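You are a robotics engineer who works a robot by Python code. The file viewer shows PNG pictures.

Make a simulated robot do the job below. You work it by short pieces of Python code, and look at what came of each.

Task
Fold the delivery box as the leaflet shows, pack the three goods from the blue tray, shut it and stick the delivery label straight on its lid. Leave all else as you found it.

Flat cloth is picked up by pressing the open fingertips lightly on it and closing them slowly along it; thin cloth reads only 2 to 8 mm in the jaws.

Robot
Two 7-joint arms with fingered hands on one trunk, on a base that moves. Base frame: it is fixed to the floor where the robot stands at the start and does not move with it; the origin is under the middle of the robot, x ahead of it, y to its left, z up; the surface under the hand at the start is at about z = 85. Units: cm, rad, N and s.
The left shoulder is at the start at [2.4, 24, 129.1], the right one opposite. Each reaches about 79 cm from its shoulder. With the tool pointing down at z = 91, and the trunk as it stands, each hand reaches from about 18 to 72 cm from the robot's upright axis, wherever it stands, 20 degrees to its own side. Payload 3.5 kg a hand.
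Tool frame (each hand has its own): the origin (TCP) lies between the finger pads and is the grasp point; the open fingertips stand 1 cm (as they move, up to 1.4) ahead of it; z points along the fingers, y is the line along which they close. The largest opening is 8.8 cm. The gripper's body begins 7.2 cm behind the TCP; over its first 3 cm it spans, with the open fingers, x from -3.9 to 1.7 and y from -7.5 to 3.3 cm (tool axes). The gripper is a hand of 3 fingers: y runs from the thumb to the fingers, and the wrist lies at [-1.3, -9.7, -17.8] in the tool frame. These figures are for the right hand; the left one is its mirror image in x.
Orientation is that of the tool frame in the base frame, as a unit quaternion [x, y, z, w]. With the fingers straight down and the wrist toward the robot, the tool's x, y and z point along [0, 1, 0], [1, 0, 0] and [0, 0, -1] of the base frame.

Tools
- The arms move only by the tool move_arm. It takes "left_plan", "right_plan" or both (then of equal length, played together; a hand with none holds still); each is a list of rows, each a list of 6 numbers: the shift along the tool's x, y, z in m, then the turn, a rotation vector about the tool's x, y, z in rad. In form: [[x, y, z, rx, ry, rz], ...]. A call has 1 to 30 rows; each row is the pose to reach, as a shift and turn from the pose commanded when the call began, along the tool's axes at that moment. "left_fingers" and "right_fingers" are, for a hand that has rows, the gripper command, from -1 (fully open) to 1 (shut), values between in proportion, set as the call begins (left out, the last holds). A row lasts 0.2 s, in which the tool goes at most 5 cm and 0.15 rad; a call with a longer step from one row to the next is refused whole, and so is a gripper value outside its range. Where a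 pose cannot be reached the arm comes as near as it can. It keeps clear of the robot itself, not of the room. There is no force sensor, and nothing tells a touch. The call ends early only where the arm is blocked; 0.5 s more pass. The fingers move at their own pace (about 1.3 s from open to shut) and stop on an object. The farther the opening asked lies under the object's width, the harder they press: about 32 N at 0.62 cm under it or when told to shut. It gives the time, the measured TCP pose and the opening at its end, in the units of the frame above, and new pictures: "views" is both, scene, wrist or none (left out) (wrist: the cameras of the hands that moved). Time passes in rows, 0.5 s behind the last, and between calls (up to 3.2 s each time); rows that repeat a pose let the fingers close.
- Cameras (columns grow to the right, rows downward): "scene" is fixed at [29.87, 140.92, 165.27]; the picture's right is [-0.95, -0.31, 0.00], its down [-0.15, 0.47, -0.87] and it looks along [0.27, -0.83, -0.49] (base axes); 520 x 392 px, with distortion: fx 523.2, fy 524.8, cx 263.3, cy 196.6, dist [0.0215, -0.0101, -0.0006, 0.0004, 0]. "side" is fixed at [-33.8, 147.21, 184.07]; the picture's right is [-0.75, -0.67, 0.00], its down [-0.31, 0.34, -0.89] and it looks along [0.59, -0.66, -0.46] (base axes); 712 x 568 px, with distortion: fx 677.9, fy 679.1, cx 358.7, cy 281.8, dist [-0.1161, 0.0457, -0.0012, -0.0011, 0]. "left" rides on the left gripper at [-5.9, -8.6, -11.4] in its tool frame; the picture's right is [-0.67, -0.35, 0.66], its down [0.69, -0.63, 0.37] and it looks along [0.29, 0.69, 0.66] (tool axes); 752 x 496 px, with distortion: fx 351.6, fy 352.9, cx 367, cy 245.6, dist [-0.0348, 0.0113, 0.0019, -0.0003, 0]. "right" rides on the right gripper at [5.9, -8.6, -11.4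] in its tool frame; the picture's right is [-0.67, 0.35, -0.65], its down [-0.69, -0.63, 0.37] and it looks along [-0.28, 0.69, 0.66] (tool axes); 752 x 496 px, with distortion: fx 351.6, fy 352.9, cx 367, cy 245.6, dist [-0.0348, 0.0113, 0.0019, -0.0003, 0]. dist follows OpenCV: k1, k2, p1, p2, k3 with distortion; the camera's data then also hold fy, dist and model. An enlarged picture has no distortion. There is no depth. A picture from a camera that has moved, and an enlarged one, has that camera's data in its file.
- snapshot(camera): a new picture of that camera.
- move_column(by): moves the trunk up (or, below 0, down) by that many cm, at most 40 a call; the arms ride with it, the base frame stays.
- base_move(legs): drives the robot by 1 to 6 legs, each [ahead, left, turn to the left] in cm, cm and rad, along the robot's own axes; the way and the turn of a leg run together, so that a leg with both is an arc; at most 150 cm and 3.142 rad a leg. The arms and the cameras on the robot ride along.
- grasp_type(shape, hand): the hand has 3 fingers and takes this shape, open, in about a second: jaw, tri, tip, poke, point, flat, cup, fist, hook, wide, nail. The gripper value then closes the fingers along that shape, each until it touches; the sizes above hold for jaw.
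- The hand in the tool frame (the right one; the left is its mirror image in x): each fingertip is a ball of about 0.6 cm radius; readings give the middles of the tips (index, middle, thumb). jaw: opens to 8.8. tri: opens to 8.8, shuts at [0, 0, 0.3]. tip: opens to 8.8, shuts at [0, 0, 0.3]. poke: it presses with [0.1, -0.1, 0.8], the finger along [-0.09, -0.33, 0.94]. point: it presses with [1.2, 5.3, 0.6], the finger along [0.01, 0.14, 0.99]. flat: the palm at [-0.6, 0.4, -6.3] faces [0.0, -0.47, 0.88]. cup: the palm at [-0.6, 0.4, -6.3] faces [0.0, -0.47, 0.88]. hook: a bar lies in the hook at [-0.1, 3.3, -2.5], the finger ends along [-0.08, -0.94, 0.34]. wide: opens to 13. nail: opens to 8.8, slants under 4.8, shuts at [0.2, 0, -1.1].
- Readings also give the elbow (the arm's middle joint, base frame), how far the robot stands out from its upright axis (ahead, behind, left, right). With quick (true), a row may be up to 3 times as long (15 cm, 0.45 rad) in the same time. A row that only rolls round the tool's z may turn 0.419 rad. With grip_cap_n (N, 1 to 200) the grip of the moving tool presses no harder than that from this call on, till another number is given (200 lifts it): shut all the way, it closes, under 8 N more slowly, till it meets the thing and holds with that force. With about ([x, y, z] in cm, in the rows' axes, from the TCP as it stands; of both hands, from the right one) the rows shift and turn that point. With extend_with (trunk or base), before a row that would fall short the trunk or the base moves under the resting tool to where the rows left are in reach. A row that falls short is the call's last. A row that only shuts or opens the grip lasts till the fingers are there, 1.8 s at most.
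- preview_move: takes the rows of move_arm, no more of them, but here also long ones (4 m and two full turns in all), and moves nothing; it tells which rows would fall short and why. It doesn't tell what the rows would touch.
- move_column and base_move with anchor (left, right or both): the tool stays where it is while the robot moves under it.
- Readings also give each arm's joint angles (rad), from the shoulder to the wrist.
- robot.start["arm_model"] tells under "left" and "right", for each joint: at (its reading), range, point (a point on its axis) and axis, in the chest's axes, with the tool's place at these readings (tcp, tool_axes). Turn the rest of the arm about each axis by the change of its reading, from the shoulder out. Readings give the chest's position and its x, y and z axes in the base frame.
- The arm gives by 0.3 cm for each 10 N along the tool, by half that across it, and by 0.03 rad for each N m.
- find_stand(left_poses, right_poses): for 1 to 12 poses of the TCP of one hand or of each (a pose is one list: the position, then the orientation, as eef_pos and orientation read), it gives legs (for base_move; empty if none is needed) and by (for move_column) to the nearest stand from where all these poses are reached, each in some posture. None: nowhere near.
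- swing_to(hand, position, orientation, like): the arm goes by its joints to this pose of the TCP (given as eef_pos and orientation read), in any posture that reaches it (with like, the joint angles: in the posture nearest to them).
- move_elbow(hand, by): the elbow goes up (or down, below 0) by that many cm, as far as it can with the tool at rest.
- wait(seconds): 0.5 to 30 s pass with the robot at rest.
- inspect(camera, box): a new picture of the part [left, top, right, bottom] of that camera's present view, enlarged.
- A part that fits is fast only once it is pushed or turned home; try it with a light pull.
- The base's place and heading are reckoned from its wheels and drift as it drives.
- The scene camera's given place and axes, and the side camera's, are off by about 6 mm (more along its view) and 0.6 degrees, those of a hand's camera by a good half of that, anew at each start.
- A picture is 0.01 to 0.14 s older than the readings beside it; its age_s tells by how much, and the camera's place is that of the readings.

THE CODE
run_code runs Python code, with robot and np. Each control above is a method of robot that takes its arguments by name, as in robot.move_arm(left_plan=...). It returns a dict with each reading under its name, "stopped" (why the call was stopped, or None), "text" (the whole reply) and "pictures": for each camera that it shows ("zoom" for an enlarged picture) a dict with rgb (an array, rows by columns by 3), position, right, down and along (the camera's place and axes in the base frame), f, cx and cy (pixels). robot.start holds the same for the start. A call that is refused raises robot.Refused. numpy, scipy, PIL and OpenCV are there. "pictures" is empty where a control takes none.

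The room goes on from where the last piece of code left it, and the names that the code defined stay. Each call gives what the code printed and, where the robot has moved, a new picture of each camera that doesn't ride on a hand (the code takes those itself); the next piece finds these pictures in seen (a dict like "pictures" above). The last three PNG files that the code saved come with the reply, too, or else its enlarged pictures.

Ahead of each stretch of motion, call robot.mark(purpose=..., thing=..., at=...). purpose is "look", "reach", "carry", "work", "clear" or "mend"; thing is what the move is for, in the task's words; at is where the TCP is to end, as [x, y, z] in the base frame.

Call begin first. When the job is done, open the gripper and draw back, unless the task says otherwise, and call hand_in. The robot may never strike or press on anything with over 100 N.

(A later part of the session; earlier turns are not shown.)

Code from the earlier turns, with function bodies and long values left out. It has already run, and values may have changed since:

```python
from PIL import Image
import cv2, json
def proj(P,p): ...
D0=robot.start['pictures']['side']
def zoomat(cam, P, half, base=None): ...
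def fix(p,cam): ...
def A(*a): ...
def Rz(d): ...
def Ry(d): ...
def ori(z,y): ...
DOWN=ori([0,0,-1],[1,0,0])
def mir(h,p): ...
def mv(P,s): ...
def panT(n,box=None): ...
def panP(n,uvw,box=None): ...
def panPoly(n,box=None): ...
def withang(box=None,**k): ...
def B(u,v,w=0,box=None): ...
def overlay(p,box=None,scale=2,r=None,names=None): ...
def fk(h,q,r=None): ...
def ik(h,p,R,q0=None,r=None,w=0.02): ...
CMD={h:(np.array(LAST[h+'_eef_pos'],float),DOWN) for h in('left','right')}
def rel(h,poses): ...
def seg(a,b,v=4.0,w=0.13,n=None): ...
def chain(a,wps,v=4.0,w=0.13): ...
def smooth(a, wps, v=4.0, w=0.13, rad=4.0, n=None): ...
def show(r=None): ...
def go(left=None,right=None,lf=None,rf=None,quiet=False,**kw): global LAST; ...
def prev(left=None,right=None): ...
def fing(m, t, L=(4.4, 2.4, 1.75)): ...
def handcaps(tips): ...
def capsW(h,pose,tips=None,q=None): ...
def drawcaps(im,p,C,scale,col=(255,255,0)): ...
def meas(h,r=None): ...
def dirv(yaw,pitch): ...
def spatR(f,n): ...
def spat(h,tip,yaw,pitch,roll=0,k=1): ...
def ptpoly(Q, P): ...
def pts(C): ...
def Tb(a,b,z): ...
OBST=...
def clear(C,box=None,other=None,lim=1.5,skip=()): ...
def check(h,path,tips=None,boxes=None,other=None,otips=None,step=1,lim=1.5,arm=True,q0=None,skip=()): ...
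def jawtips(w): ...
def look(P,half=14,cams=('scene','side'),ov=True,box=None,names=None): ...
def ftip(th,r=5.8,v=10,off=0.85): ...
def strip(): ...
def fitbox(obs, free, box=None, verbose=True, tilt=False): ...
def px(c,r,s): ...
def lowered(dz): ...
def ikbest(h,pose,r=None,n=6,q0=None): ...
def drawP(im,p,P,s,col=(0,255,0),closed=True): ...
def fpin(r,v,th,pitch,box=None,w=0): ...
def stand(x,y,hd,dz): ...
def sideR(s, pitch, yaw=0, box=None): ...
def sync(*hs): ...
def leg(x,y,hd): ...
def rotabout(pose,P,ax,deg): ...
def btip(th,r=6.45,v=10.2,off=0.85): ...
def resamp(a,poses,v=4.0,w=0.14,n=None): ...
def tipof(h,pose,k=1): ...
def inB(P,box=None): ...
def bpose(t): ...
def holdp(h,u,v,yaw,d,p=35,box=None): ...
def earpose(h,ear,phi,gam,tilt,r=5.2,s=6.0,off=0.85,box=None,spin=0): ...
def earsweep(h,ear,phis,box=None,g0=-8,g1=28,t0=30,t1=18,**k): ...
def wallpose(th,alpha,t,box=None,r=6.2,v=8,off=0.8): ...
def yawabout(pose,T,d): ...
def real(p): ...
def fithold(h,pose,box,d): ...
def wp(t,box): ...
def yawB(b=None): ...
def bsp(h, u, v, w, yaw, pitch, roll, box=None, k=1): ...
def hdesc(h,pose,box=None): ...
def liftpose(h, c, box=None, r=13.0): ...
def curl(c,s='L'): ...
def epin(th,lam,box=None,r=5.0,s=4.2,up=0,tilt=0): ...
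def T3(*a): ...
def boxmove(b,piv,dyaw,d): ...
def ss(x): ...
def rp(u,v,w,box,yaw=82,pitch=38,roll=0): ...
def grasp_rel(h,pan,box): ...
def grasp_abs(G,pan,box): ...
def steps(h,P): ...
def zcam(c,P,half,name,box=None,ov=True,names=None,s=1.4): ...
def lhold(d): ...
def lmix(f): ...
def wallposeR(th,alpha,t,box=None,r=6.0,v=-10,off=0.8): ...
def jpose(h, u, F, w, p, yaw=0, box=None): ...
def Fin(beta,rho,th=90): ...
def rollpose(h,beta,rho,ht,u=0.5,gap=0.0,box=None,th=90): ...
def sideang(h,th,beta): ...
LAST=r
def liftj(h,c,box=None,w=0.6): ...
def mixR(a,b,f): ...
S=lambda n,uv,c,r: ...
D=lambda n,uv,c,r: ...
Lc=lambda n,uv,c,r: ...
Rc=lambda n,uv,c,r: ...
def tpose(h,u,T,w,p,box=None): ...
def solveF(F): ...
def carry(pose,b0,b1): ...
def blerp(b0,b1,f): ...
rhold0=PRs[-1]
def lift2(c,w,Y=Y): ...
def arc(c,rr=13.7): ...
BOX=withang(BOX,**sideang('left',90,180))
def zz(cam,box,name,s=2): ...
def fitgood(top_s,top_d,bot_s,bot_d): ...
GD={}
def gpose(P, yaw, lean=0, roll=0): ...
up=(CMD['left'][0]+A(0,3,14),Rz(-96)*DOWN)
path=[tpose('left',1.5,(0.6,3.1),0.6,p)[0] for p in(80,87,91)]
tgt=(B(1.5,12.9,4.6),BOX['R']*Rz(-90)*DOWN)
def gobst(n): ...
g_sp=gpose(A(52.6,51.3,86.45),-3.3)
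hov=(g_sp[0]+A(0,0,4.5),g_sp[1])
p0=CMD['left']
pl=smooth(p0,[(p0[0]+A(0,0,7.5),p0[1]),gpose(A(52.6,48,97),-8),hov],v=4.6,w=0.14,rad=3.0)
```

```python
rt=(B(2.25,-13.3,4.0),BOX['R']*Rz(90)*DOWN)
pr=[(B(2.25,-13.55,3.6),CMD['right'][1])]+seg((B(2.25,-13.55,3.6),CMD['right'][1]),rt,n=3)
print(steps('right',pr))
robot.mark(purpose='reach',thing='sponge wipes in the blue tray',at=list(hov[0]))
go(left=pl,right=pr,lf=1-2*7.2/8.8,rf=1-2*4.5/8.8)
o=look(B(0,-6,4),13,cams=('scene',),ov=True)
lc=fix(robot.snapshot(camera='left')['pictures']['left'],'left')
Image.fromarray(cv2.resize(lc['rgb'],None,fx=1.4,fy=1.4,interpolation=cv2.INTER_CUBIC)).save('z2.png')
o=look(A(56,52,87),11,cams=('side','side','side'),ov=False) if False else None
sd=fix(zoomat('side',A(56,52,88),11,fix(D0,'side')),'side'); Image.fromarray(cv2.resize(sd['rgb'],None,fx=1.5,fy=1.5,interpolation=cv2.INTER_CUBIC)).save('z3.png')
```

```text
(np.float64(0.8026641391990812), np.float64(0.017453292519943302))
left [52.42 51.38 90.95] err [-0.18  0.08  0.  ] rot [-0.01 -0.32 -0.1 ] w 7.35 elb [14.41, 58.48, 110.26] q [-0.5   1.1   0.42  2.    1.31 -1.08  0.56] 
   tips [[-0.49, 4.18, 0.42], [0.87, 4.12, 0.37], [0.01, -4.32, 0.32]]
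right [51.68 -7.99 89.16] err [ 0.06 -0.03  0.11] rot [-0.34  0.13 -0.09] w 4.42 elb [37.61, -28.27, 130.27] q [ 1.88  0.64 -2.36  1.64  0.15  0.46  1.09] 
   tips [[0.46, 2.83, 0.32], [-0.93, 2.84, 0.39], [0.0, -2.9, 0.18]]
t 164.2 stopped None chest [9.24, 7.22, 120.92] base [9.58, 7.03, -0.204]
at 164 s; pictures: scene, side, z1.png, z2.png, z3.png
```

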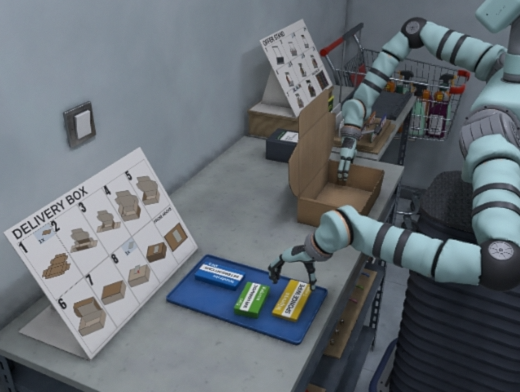

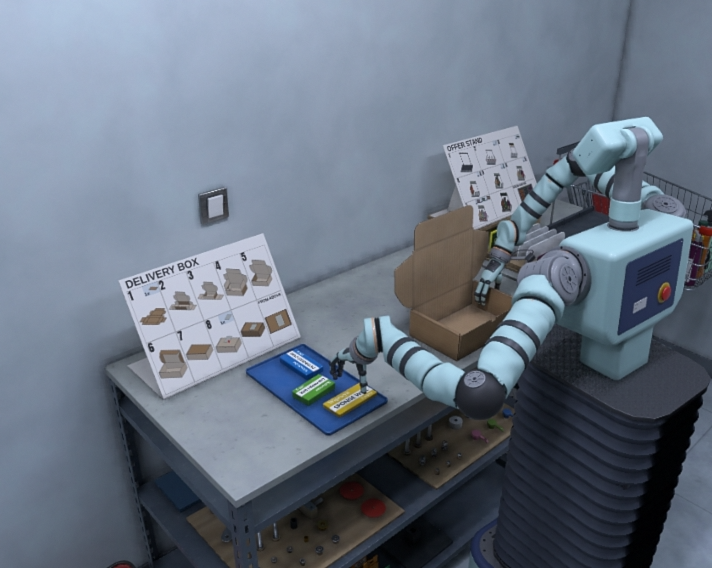

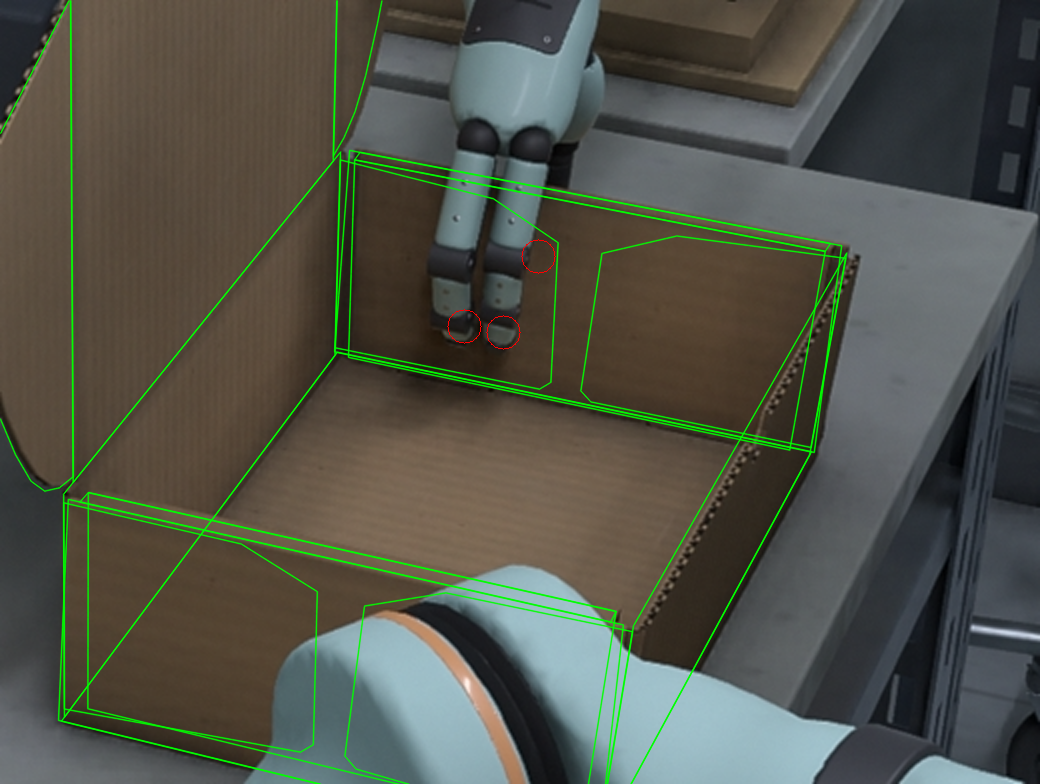

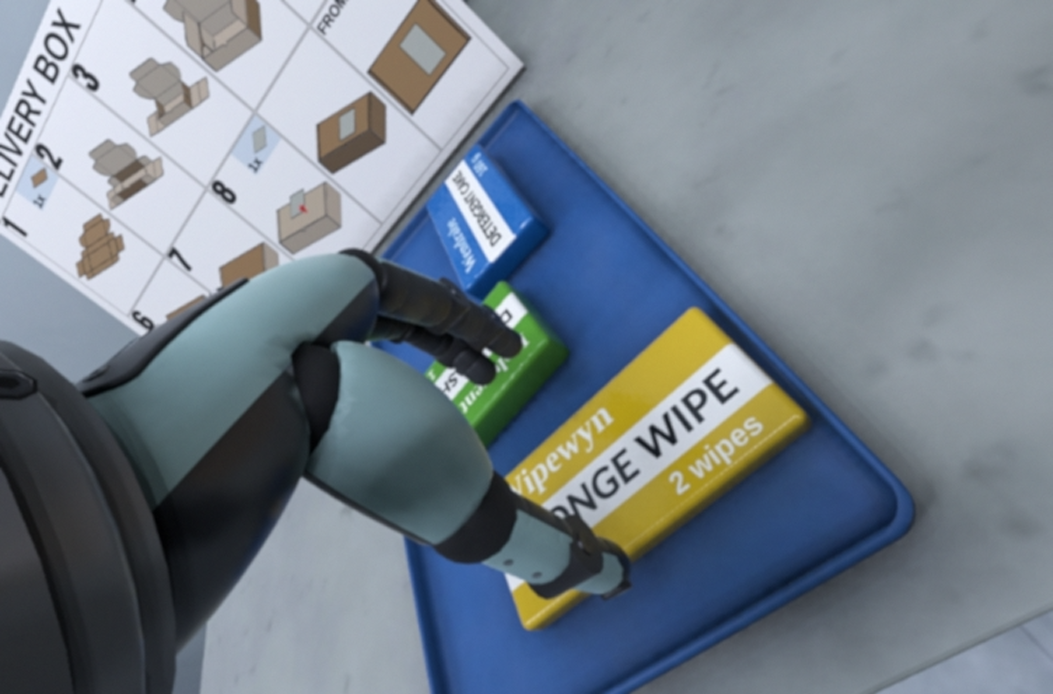

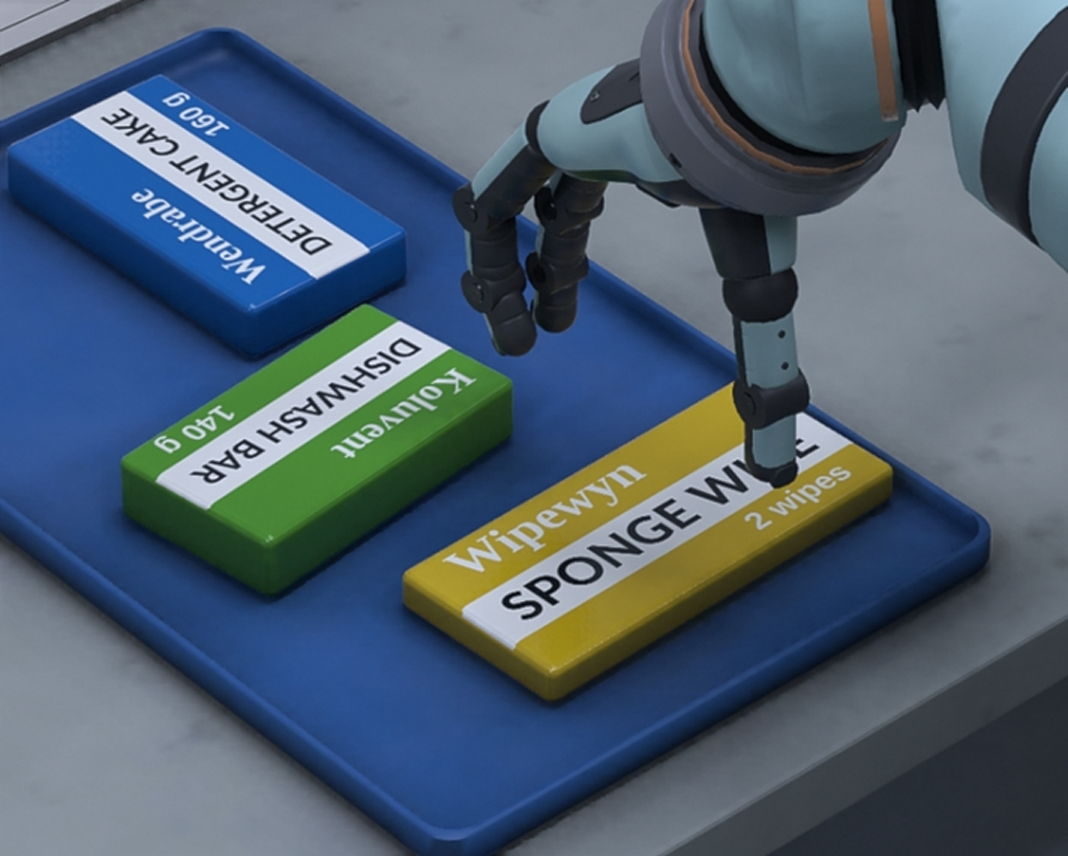

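```python
def gcorn(n,z=None):
    x,y,yw,a,b,zt,zb=GD[n]; return [A(x,y,zt if z is None else z)+Rz(yw).apply([i*a/2,j*b/2,0]) for i,j in((1,1),(1,-1),(-1,-1),(-1,1))]
def drawg(p,s,name):
    im=cv2.resize(p['rgb'],None,fx=s,fy=s,interpolation=cv2.INTER_CUBIC).copy()
    for n in GD:
        for z in(GD[n][5],GD[n][6]):
            C=np.array([(proj(c,p)[0]+.5)*s-.5 for c in gcorn(n,z)])
            cv2.polylines(im,[np.round(C*16).astype(np.int32)],True,(255,0,0),1,cv2.LINE_AA,4)
    Image.fromarray(im).save(name)
drawg(lc,1.8,'z1.png')
print(T3((551,672,1.5,sd),(531,622,1.4,lc)),T3((888,468,1.5,sd),(806,416,1.4,lc)))
print(gcorn('sponge'))
```

```text
(array([50.27, 57.49, 86.23]), [0.07485351618840486, 0.07485351618837632]) (array([49.28, 45.58, 86.48]), [0.05828942397597765, 0.05828942397596401])
[array([49.41, 45.26, 86.39]), array([50.13, 57.62, 86.39]), array([55.75, 57.3 , 86.39]), array([55.04, 44.93, 86.39])]
at 164 s; pictures: z1.png
```

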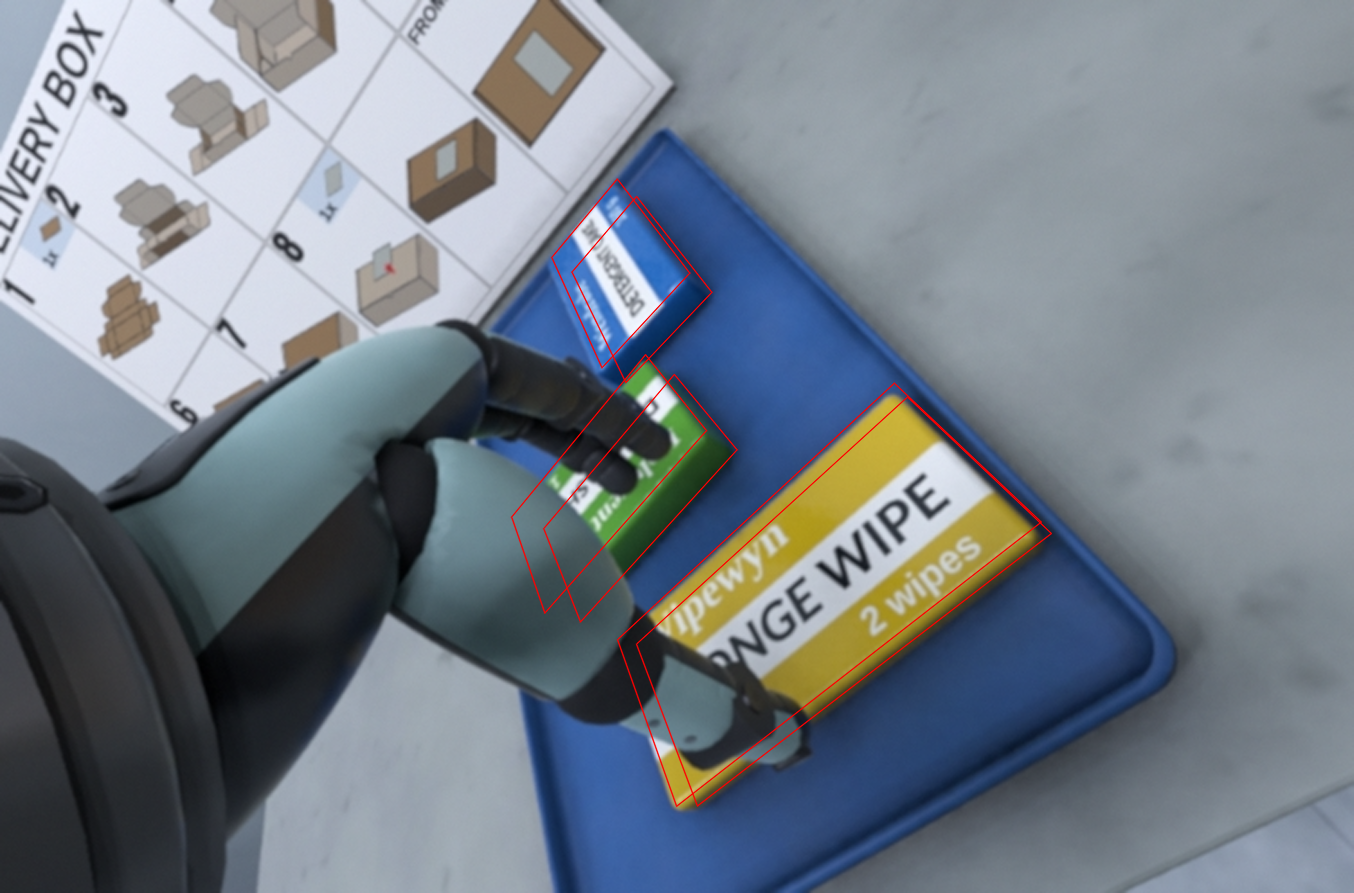

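```python
g_sp=gpose(A(52.65,51.35,86.42),-3.5)
robot.mark(purpose='reach',thing='sponge wipes in the blue tray',at=list(g_sp[0]))
go(left=[(g_sp[0]+A(0,0,1.6),g_sp[1]),(g_sp[0]+A(0,0,0.4),g_sp[1]),g_sp],quiet=True)
print(LAST['left_eef_pos'])
go(left=[g_sp],lf=1,grip_cap_n=15)
lc=fix(robot.snapshot(camera='left')['pictures']['left'],'left')
Image.fromarray(cv2.resize(lc['rgb'],None,fx=1.4,fy=1.4,interpolation=cv2.INTER_CUBIC)).save('z2.png')
sd=fix(zoomat('side',A(53,51,87),7,fix(D0,'side')),'side'); Image.fromarray(cv2.resize(sd['rgb'],None,fx=1.5,fy=1.5,interpolation=cv2.INTER_CUBIC)).save('z3.png')
```

```text
[52.57, 51.48, 86.52]
left [52.59 51.49 86.53] err [-0.06  0.14  0.11] rot [-0.01 -0.32  0.1 ] w 5.9 elb [14.33, 57.12, 107.72] q [-0.44  1.03  0.3   1.92  1.22 -1.01  0.49] 
   tips [[-0.51, 3.19, 0.41], [0.84, 3.29, 0.28], [0.02, -3.71, 0.23]]
right [51.68 -8.01 89.15] err [ 0.06 -0.05  0.1 ] rot [-0.34  0.13 -0.09] w 4.42 elb [37.61, -28.27, 130.27] q [ 1.88  0.64 -2.36  1.64  0.15  0.46  1.09] 
   tips [[0.46, 2.83, 0.32], [-0.93, 2.84, 0.39], [0.0, -2.9, 0.18]]
t 166.6 stopped None chest [9.25, 7.21, 120.92] base [9.58, 7.03, -0.204]
at 167 s; pictures: scene, side, z2.png, z3.png
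```

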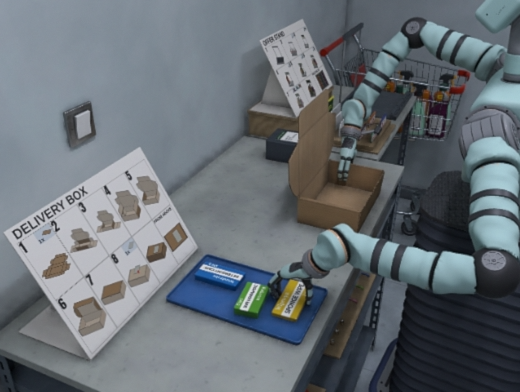

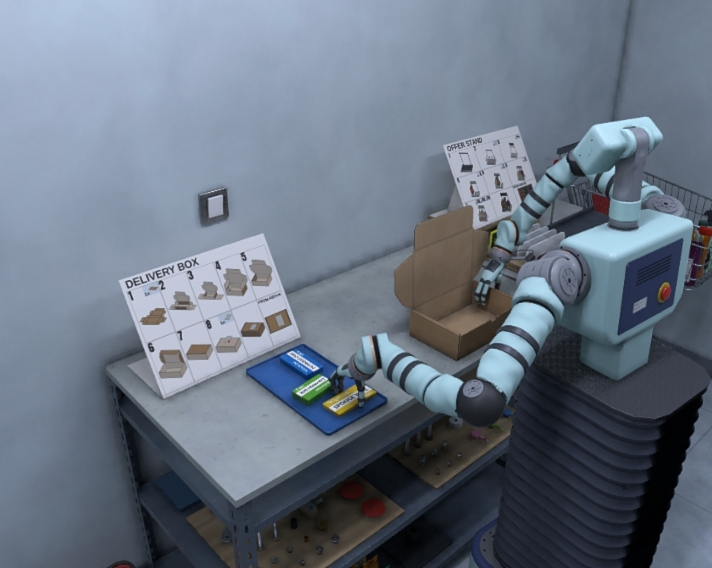

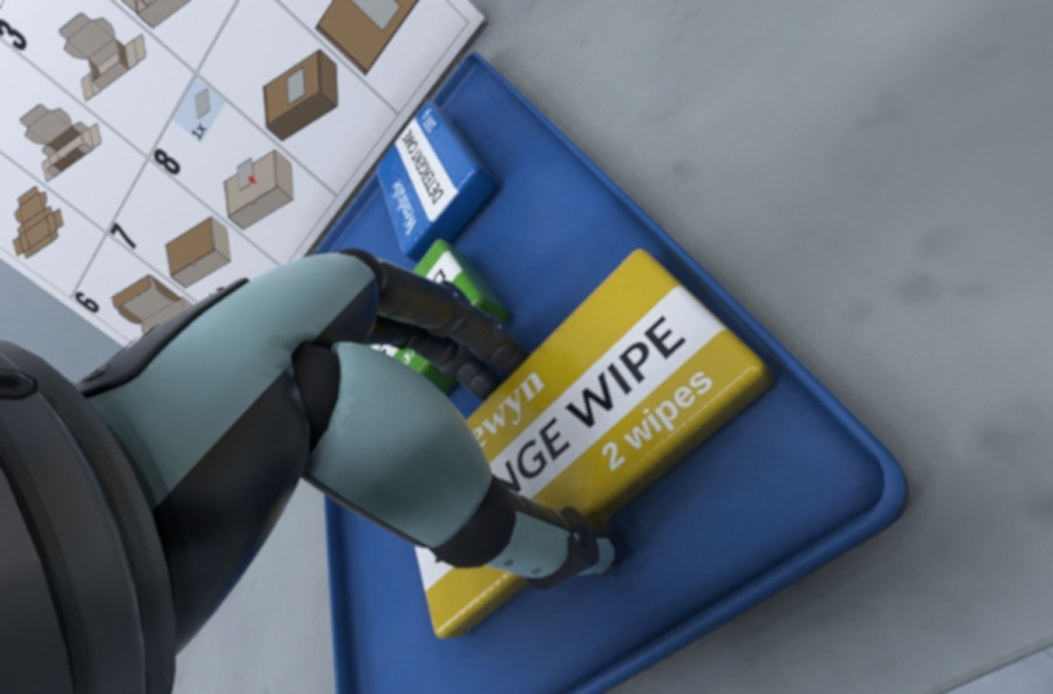

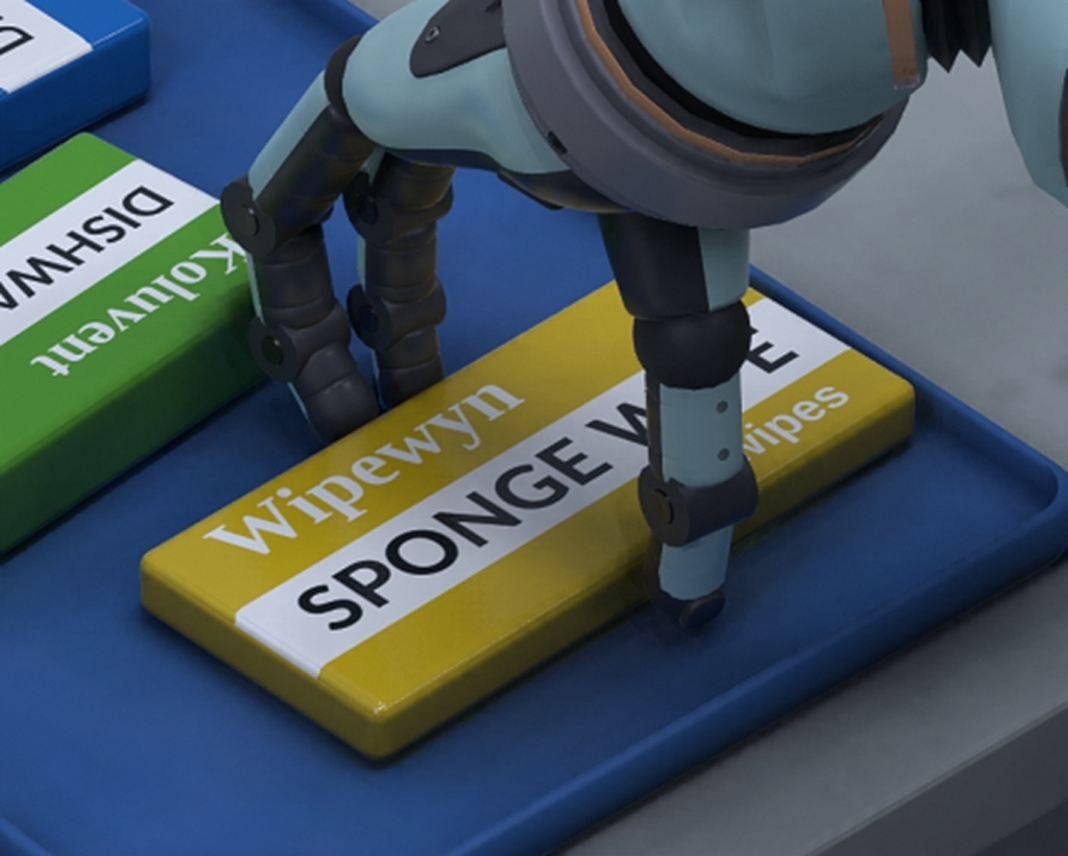

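```python
def flappose(h,phi,th,dT,skew,s=12,tilt=0,box=None):
    # thumb on the outside of the lid flap at depth dT, fingers inside nearer the crease; skew = lead of the jaw axis
    n='flL' if h=='left' else 'flR'; sg=1 if h=='left' else -1
    b=withang(box,lid=th,**{n:phi}); p,R=panT(n,b)
    es,ed,en=R.apply([1,0,0]),R.apply([0,sg,0]),R.apply([0,0,1])   # along lid, away from crease, inside normal
    k=np.radians(skew); y=np.cos(k)*en-np.sin(k)*ed; L=1.4/np.cos(k)
    T=panP(n,[16.5+s,sg*(12.45+dT),-0.7],b)
    Rt=ori(-es,y)*Ry(tilt*(1 if h=='left' else -1)); w=max(L-1.22,0)
    return (T-Rt.apply([0,-w/2-0.62,0.3]),Rt),w,b
for h in('right','left'):
  q=None
  for phi,th,sk in[(0,0,68),(30,0,55),(60,0,40),(95,0,20),(95,25,20),(90,50,10)]:
    g,w,b=flappose(h,phi,th,5.3,sk); e,q,el=ikbest(h,g,q0=q); print(h,phi,th,'w%.1f'%w,g[0],'y',g[1].apply([0,1,0]),e,q,el,clear(capsW(h,g,jawtips(w),q),b,lim=1.0))
```

```text
right 0 0 w2.5 [ 58.48 -11.42 105.28] y [-0.27  0.96  0.02] 0.0 [ 2.06  0.57 -2.4   1.11 -0.28  1.48  0.8 ] [ 37.22 -24.51 134.63] lid:-0.8(middle1) tuck:-0.3(middle1) flR:-0.7(middle3)
right 30 0 w1.2 [ 56.33 -11.35 105.37] y [0.02 1.   0.  ] 0.0 [ 2.19  0.68 -2.47  1.42 -0.05  1.08  1.07] [ 34.56 -26.3  138.59] lid:0.4(middle1) tuck:0.7(middle1) flR:-0.7(middle3)
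right 60 0 w0.6 [ 54.55  -9.78 105.46] y [ 0.28  0.96 -0.01] 0.0 [ 2.3   0.71 -2.52  1.66  0.16  0.75  1.3 ] [ 32.63 -26.1  141.46] flR:-0.6(middle3)
right 95 0 w0.3 [ 53.92  -6.9  105.5 ] y [ 0.52  0.86 -0.02] 0.0 [ 2.39  0.67 -2.52  1.81  0.39  0.44  1.52] [ 31.8  -24.04 143.4 ] flR:-0.3(middle3)
right 95 25 w0.3 [ 49.08  -6.39 102.43] y [0.48 0.86 0.16] 0.0 [ 2.15  0.95 -2.25  2.31  0.2  -0.54  1.72] [ 30.78 -32.96 138.44] flR:-0.3(middle3)
right 90 50 w0.2 [45.83 -6.48 97.49] y [0.22 0.97 0.13] 0.0 [ 1.84  0.87 -2.28  2.45 -0.09 -1.16  1.58] [ 34.04 -34.07 130.3 ] flR:-0.1(middle3)
left 0 0 w2.5 [ 61.88  20.42 105.28] y [-0.47 -0.88  0.02] 0.0 [ 0.99  0.84 -0.4   1.38  2.63 -2.34 -0.3 ] [ 45.41  42.08 112.34] lid:-0.8(middle1) tuck:-0.3(middle1) flL:-0.7(middle3)
left 30 0 w1.2 [ 59.76  20.8  105.37] y [-0.19 -0.98  0.  ] 0.0 [ 0.84  0.9  -0.27  1.63  2.43 -2.13 -0.1 ] [ 42.82  45.06 110.2 ] lid:0.4(middle1) tuck:0.7(middle1) flL:-0.7(middle3)
left 60 0 w0.6 [ 57.7   19.64 105.46] y [ 0.07 -1.   -0.01] 0.0 [ 0.74  0.91 -0.22  1.85  2.23 -1.97  0.15] [ 41.09  46.5  108.86] flL:-0.6(middle3)
left 95 0 w0.3 [ 56.47  16.96 105.5 ] y [ 0.32 -0.95 -0.02] 0.0 [ 0.73  0.9  -0.25  2.01  2.   -1.87  0.47] [ 40.95  46.22 108.25] flL:-0.3(middle3)
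left 95 25 w0.3 [ 51.63  17.48 102.43] y [ 0.29 -0.94  0.16] 0.0 [ 0.32  0.73 -0.08  2.46  1.47 -1.74  0.26] [31.78 46.87 99.53] flL:-0.3(middle3)
left 90 50 w0.2 [48.47 18.26 97.49] y [ 0.01 -0.99  0.13] 1.96 [-0.13  0.4  -0.    2.49  1.2  -1.35 -0.84] [16.7  42.23 93.01] flL:-0.1(middle3)
at 167 s; pictures: none, as the robot has not moved
```

```python
for w in(5.9,6.6):
    C=handcaps(jawtips(w)); print(w,[(n,np.round(b,2)) for a,b,r,n in C if n!='body'])
for v,w,lean in[(-6.9,6.5,0),(0.5,6.3,0),(7.8,6.4,20)]:
    g=gpose(B(0.5,v,1.3),-96.1,lean); e,q,el=ikbest('left',g,q0=[0.6,0.55,-0.63,1.76,1.59,-1.52,-0.2]); print(v,e,clear(capsW('left',g,jawtips(w),q),lim=2))
```

```text
5.9 [('index1', array([ 0.83,  4.42, -3.58])), ('index2', array([ 0.62,  4.35, -1.19])), ('index3', array([0.5 , 3.53, 0.35])), ('middle1', array([-1.18,  4.44, -3.57])), ('middle2', array([-1.  ,  4.39, -1.17])), ('middle3', array([-0.9 ,  3.57,  0.38])), ('thumb1', array([ 0.28, -3.2 , -4.07])), ('thumb2', array([ 0.  , -3.57,  0.25]))]
6.6 [('index1', array([ 0.83,  4.5 , -3.64])), ('index2', array([ 0.62,  4.57, -1.25])), ('index3', array([0.5 , 3.88, 0.35])), ('middle1', array([-1.19,  4.52, -3.63])), ('middle2', array([-1.01,  4.61, -1.23])), ('middle3', array([-0.9 ,  3.92,  0.38])), ('thumb1', array([ 0.28, -3.36, -4.07])), ('thumb2', array([ 0.  , -3.92,  0.25]))]
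-6.9 0.0 floor:0.2(middle3) feR:0.3(index1) beR:0.5(middle2) outR:1.2(index1) inR:0.5(index1) table:0.4(middle3)
0.5 0.0 floor:0.2(middle3) table:0.4(middle3)
7.8 0.0 floor:0.1(index3) feL:0.7(thumb1) beL:0.6(thumb2) outL:1.1(thumb1) topL:0.8(thumb1) inL:0.4(thumb1) table:0.3(index3)
at 167 s; pictures: none, as the robot has not moved
```

```python
OBST.pop('sponge')
p0=CMD['left']; yb=yawB() if callable(yawB) else -6.1
print(yb)
s1=gpose(B(0.6,-6.9,1.2),-96.1)
pl=smooth(p0,[(p0[0]+A(0,0,5),p0[1]),gpose(A(51.8,40,97.5),-30),gpose(B(0.3,2,12.3),-96.1),gpose(B(0.6,-6.0,11.5),-96.1),gpose(B(0.6,-6.7,4.0),-96.1)],v=4.6,w=0.14,rad=3.0)
r0=CMD['right']; rw=(A(53.5,-16.0,108),Rz(92)*DOWN)
pr=smooth(r0,[(r0[0]+A(0,0,7),r0[1]),rw],v=3.0,w=0.14,rad=3)
print(len(pl),steps('left',pl),len(pr),steps('right',pr))
check('left',pl,jawtips(5.9),other=pr,otips=jawtips(4.4),step=2); check('right',pr,jawtips(4.4),step=2)
def objclear(path,half,off,box=None):
    for i,(p,R) in enumerate(path):
        c=p+R.apply(off); C=[(c+R.apply([-half[0],j*half[1],k*half[2]]),c+R.apply([half[0],j*half[1],k*half[2]]),0.0,'obj') for j in(-1,0,1) for k in(-1,1)]
        s=clear(C,box,lim=1.5)
        if s: print(i,p.round(1),s)
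objclear(pl,(6.3,2.95,0.5),(0,-0.23,0.62))
r=prev(left=pl,right=pr)
```

```text
-6.1
17 (np.float64(4.3245385065212085), np.float64(0.13983789522039441)) 8 (np.float64(2.9789726228921247), np.float64(0.02899931680236738))
0 [52.6 51.  90.6] 
2 [52.2 45.5 94.6] 
4 [51.8 39.  97.4] 
6 [51.7 31.1 97.5] 
8 [51.6 23.7 97.4] 
10 [51.4 16.3 97.4] 
12 [51.3  8.9 97.3] 
14 [50.8  0.5 96.2] 
16 [50.7 -1.2 89. ] feR:0.8(index2) beR:0.8(middle2) outR:1.5(middle1) topR:0.9(middle1) inR:0.8(middle1)
q [ 0.77  0.47 -0.76  1.73  1.55 -1.49 -0.03]
0 [51.6 -8.  91.6] 
2 [51.8 -8.8 96.9] 
4 [ 52.4 -11.5 101.3] 
6 [ 53.2 -14.6 105.9] 
7 [ 53.5 -16.  108. ] 
q [ 2.27  0.85 -2.51  1.55 -0.15  1.12  0.99]
code15:21: RuntimeWarning: divide by zero encountered in scalar divide
  k=max(2,int(np.linalg.norm(a-b)/(0.5*rr))+1); X.append(np.linspace(a,b,k)); r+=[rr]*k; N+=[n]*k
Traceback (most recent call last):
  File "code148", line 15, in <module>
    objclear(pl,(6.3,2.95,0.5),(0,-0.23,0.62))
    ~~~~~~~~^^^^^^^^^^^^^^^^^^^^^^^^^^^^^^^^^^
  File "code148", line 13, in objclear
    s=clear(C,box,lim=1.5)
  File "code15", line 28, in clear
    X,r,N=pts(C); out={}
          ~~~^^^
  File "code15", line 21, in pts
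    k=max(2,int(np.linalg.norm(a-b)/(0.5*rr))+1); X.append(np.linspace(a,b,k)); r+=[rr]*k; N+=[n]*k
            ~~~^^^^^^^^^^^^^^^^^^^^^^^^^^^^^^
OverflowError: cannot convert float infinity to integer
at 167 s; pictures: none, as the robot has not moved
```

```python
def objclear(path,half,off,box=None,R0=None):
    for i,(p,R) in enumerate(path):
        c=p+R.apply(off); Ro=R if R0 is None else R*R0
        C=[(c+Ro.apply([-half[0]+.5,j*(half[1]-.5),0]),c+Ro.apply([half[0]-.5,j*(half[1]-.5),0]),half[2],'obj') for j in(-1,-.5,0,.5,1)]
        s=clear(C,box,lim=1.5)
        if s: print(i,p.round(1),s)
l1=(p0[0]+A(0,0,2.5),p0[1])
pl=[l1]+smooth(l1,[(p0[0]+A(0,0,5),p0[1]),gpose(A(51.8,40,97.5),-30),gpose(B(0.3,2,12.3),-96.1),gpose(B(0.6,-6.0,11.5),-96.1),gpose(B(0.6,-6.7,4.0),-96.1)],v=4.6,w=0.14,rad=3.0)
print(len(pl),steps('left',pl)); objclear(pl,(6.3,2.95,0.5),(0,-0.23,0.62)); print(pl[-3][0],pl[-2][0],inB(pl[-2][0]))
check('left',pl[-4:],jawtips(5.9),other=[rw],otips=jawtips(4.4))
r=prev(left=pl,right=pr)
```

```text
17 (np.float64(4.341745424273921), np.float64(0.1398378952203943))
0 [52.6 51.4 88.9] tray:1.5(obj)
[50.86  0.9  96.4 ] [50.73 -0.83 93.34] [ 0.6  -6.3   8.29]
0 [51.2  5.2 97.1] 
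1 [50.9  0.9 96.4] 
2 [50.7 -0.8 93.3] 
3 [50.7 -1.2 89. ] feR:0.8(index2) beR:0.8(middle2) outR:1.5(middle1) topR:0.9(middle1) inR:0.8(middle1)
q [ 0.69  0.37 -0.64  1.73  1.52 -1.64 -0.03]
every row is in reach
left fingertips at the last pose, as now bent (base frame): [[49.8, -4.3, 88.6], [51.2, -4.5, 88.7], [51.1, 2.5, 88.7]]
right fingertips at the last pose, as now bent (base frame): [[52.8, -13.2, 107.9], [54.2, -13.1, 107.8], [53.5, -18.9, 108.0]]
at 167 s; pictures: scene, side
```

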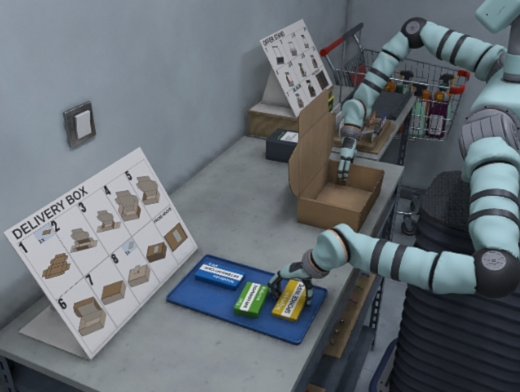

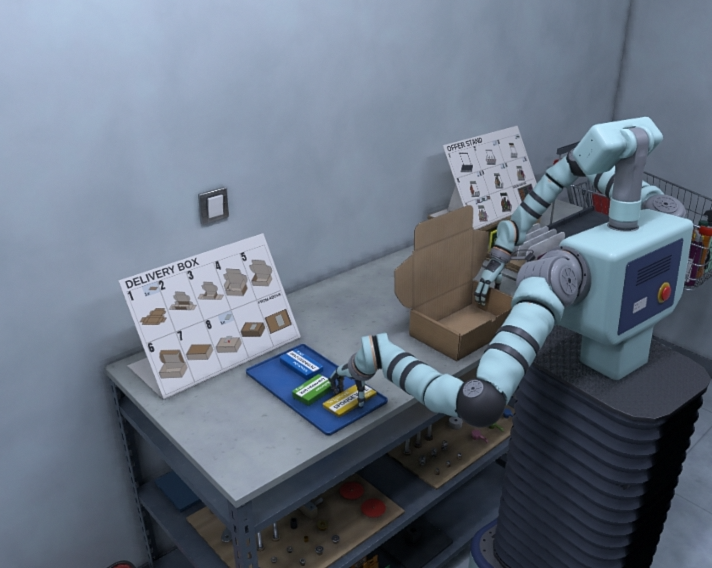

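```python
robot.mark(purpose='carry',thing='sponge wipes into the delivery box',at=list(s1[0]))
go(left=pl,right=pr)
rc=fix(robot.snapshot(camera='right')['pictures']['right'],'right'); lc=fix(robot.snapshot(camera='left')['pictures']['left'],'left')
Image.fromarray(overlay(rc,None,1.4,LAST,None)).save('z1.png'); Image.fromarray(overlay(lc,None,1.4,LAST,None)).save('z2.png')
```

```text
left [50.62 -1.13 88.97] err [-0.06  0.1  -0.08] rot [-0.01 -0.23 -0.09] w 5.28 elb [42.66, 34.91, 102.52] q [ 0.81  0.52 -0.83  1.76  1.55 -1.41 -0.01] 
   tips [[-0.49, 3.07, 0.32], [0.99, 2.97, 0.28], [0.01, -3.55, 0.42]]
right [ 53.37 -15.94 108.16] err [-0.13  0.06  0.16] rot [ 0.   -0.23 -0.17] w 4.42 elb [30.12, -33.94, 138.56] q [ 2.15  0.99 -2.24  1.59 -0.46  1.1   1.24] 
   tips [[0.46, 2.83, 0.32], [-0.93, 2.84, 0.39], [0.0, -2.9, 0.18]]
t 171.1 stopped None chest [9.48, 7.12, 120.96] base [9.58, 7.03, -0.204]
at 171 s; pictures: scene, side, z1.png, z2.png
```

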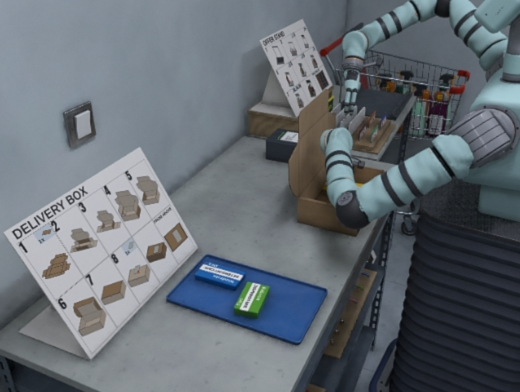

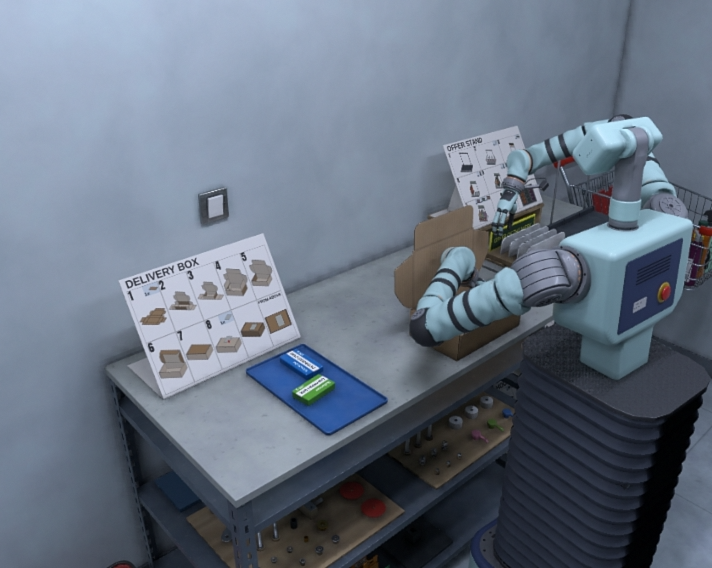

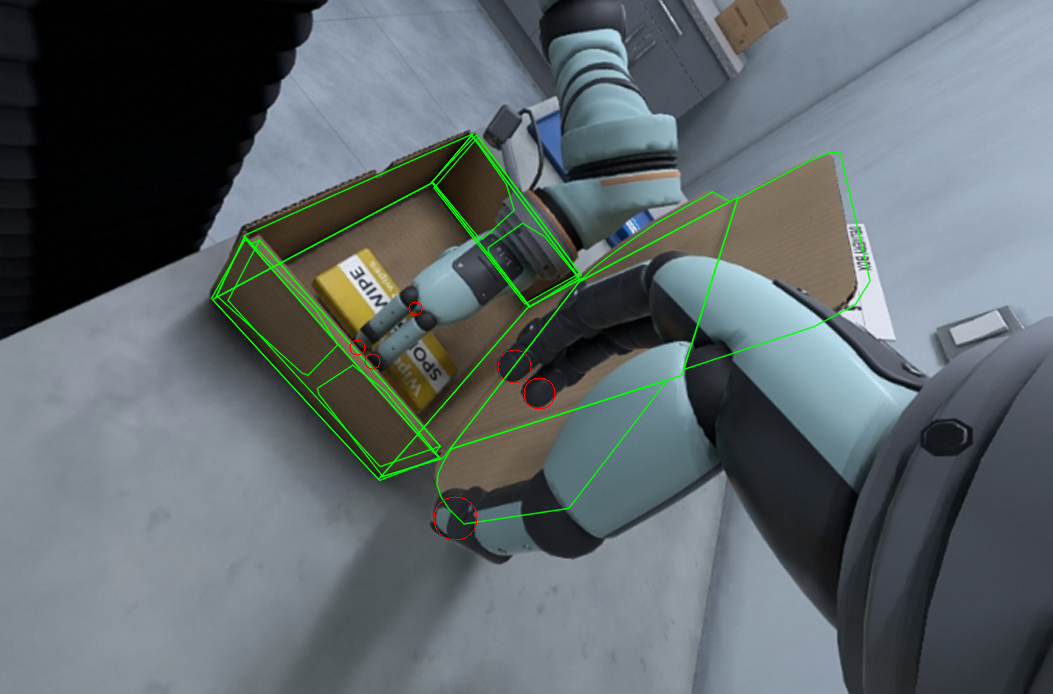

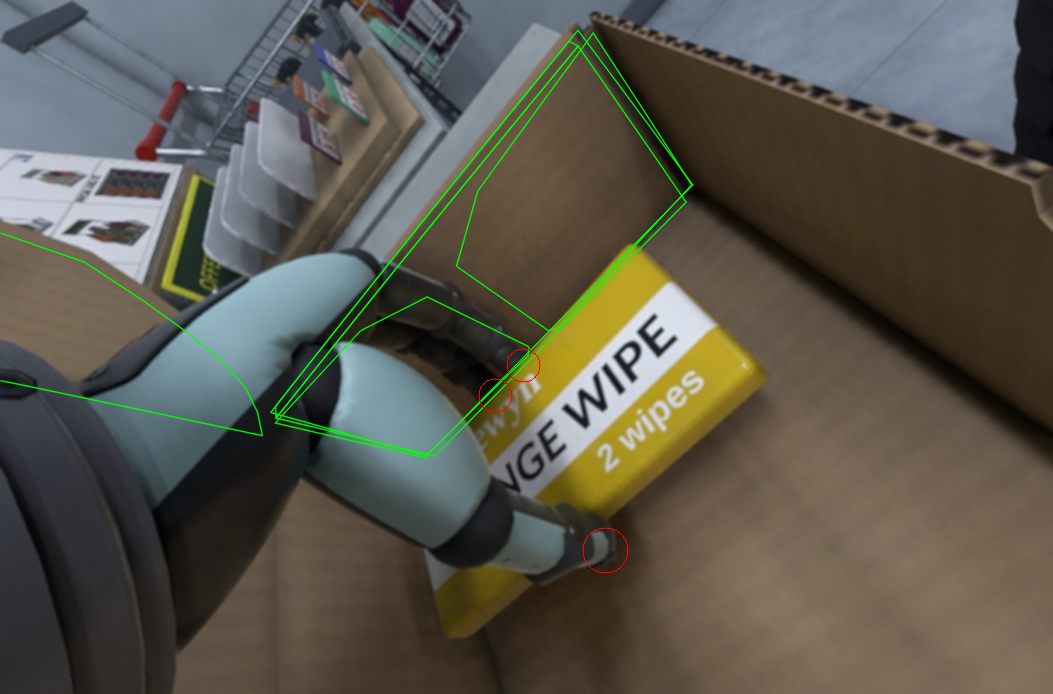

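```python
s1=gpose(B(0.6,-7.05,1.25),-96.1)
g_bar=gpose(A(61.45,54.65,86.7),1.2); hov=(g_bar[0]+A(0,0,4.5),g_bar[1])
l1=(B(0.6,-6.95,3.5),s1[1])
pl=[l1]+smooth(l1,[gpose(B(0.5,-6.0,11.2),-96.1),gpose(B(0.3,14,11.5),-70),gpose(A(60.5,51,95),-4),hov],v=4.7,w=0.14,rad=3.0)
check('left',pl,jawtips(6.3),step=2,other=[rw],otips=jawtips(4.4))
robot.mark(purpose='carry',thing='sponge wipes into the delivery box',at=list(s1[0]))
go(left=[(B(0.6,-6.95,2.0),s1[1]),s1],quiet=True); print(inB(LAST['left_eef_pos']))
robot.mark(purpose='clear',thing='sponge wipes',at=list(l1[0]))
go(left=[s1],lf=1-2*6.3/8.8)
lc=fix(robot.snapshot(camera='left')['pictures']['left'],'left'); Image.fromarray(overlay(lc,None,1.4,LAST,None)).save('z2.png')
print(len(pl),steps('left',pl))
```

```text
0 [50.7 -1.5 88.6] feR:0.5(index2) beR:0.5(middle2) outR:1.2(middle1) topR:0.8(middle1) inR:0.5(middle1)
2 [50.8  0.9 96. ] 
4 [51.6  9.2 96.4] 
6 [52.5 18.2 96.5] 
8 [54.1 25.6 96.2] 
10 [56.1 33.3 95.9] 
12 [58.  40.9 95.5] 
14 [59.8 48.1 95.1] 
16 [61.4 54.6 91.2] 
q [-0.14  1.25  0.15  1.65  1.37 -1.04  0.55]
[ 0.72 -7.02  1.37]
left [50.73 -1.44 86.32] err [0.08 0.13 0.02] rot [-0.01 -0.23 -0.09] w 6.36 elb [41.73, 34.46, 101.23] q [ 0.78  0.49 -0.84  1.7   1.51 -1.36 -0.08] 
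   tips [[-0.49, 3.72, 0.25], [0.95, 3.7, 0.29], [0.02, -3.85, 0.29]]
right [ 53.29 -15.87 108.11] err [-0.21  0.13  0.11] rot [ 0.   -0.23 -0.28] w 4.42 elb [30.01, -34.35, 138.31] q [ 2.15  0.98 -2.24  1.59 -0.46  1.1   1.24] 
   tips [[0.46, 2.83, 0.32], [-0.93, 2.84, 0.39], [0.0, -2.9, 0.18]]
t 173.2 stopped None chest [9.47, 7.11, 120.96] base [9.58, 7.03, -0.204]
17 (np.float64(4.572171368224092), np.float64(0.13962634015954672))
at 173 s; pictures: scene, side, z2.png
```

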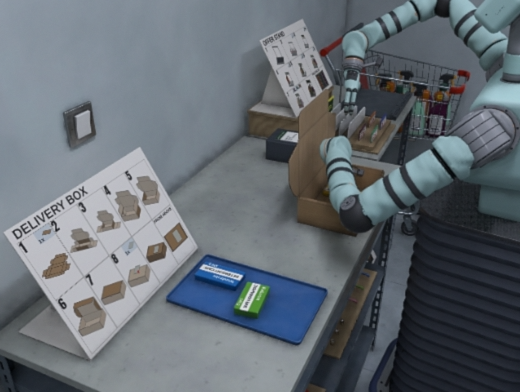

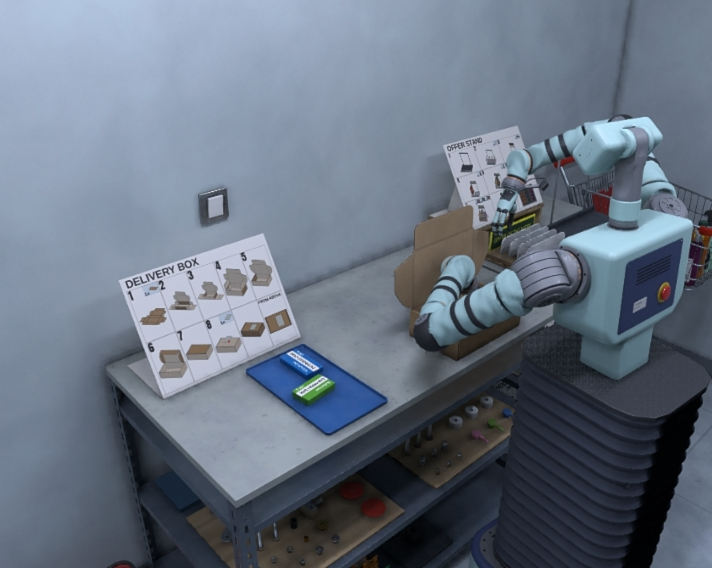

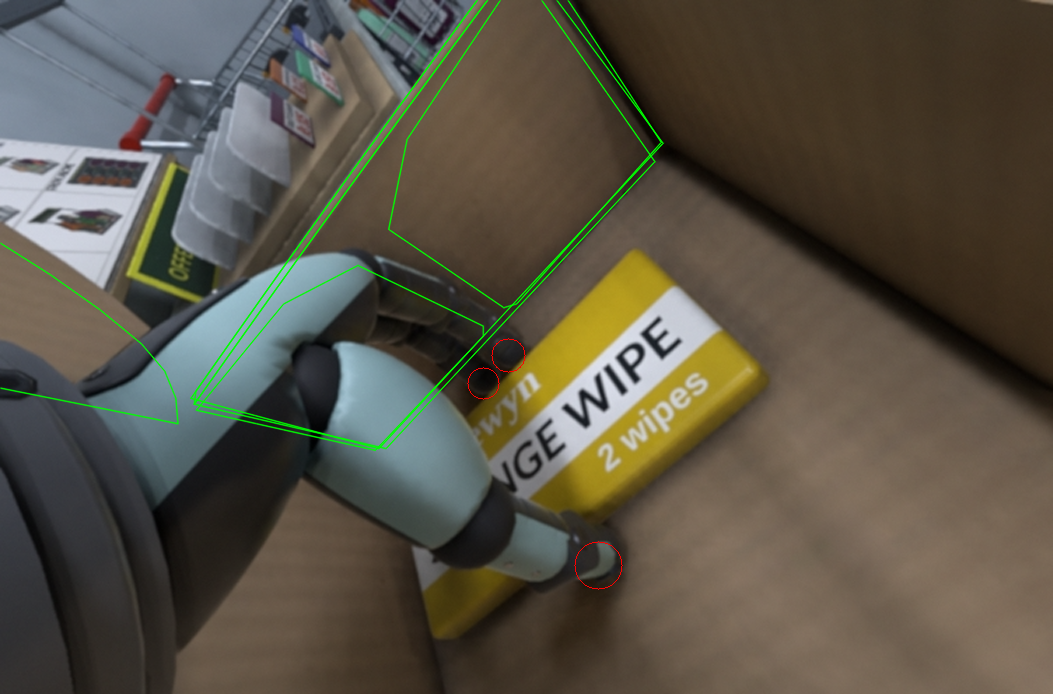

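```python
pl[0]=(B(0.6,-6.85,3.5),s1[1])
robot.mark(purpose='reach',thing='dishwash bar in the blue tray',at=list(g_bar[0]))
go(left=pl)
GD['sponge']=np.r_[B(0.7,-6.75,0)[:2],-6.1,12.4,5.6,86.15,85.15]
rc=fix(robot.snapshot(camera='right')['pictures']['right'],'right'); lc=fix(robot.snapshot(camera='left')['pictures']['left'],'left')
drawg(lc,1.6,'z1.png'); rc=zcam('right',B(0,-2,1),16,'z2.png',ov=False); drawg(rc,1.4,'z2.png')
```

```text
left [61.28 54.61 91.34] err [-0.17 -0.04  0.14] rot [ 0.24 -0.08  0.1 ] w 6.36 elb [23.13, 58.99, 113.56] q [-0.17  1.32  0.1   1.66  1.38 -0.97  0.58] 
   tips [[-0.49, 3.72, 0.25], [0.95, 3.7, 0.29], [0.02, -3.85, 0.29]]
right [ 53.49 -15.79 108.08] err [-0.01  0.21  0.08] rot [ 0.   -0.11 -0.17] w 4.42 elb [29.91, -34.05, 138.7] q [ 2.15  0.98 -2.24  1.58 -0.46  1.1   1.24] 
   tips [[0.46, 2.83, 0.32], [-0.93, 2.84, 0.39], [0.0, -2.9, 0.18]]
t 177.7 stopped None chest [9.35, 7.23, 121.1] base [9.58, 7.03, -0.204]
at 178 s; pictures: scene, side, z1.png, z2.png
```

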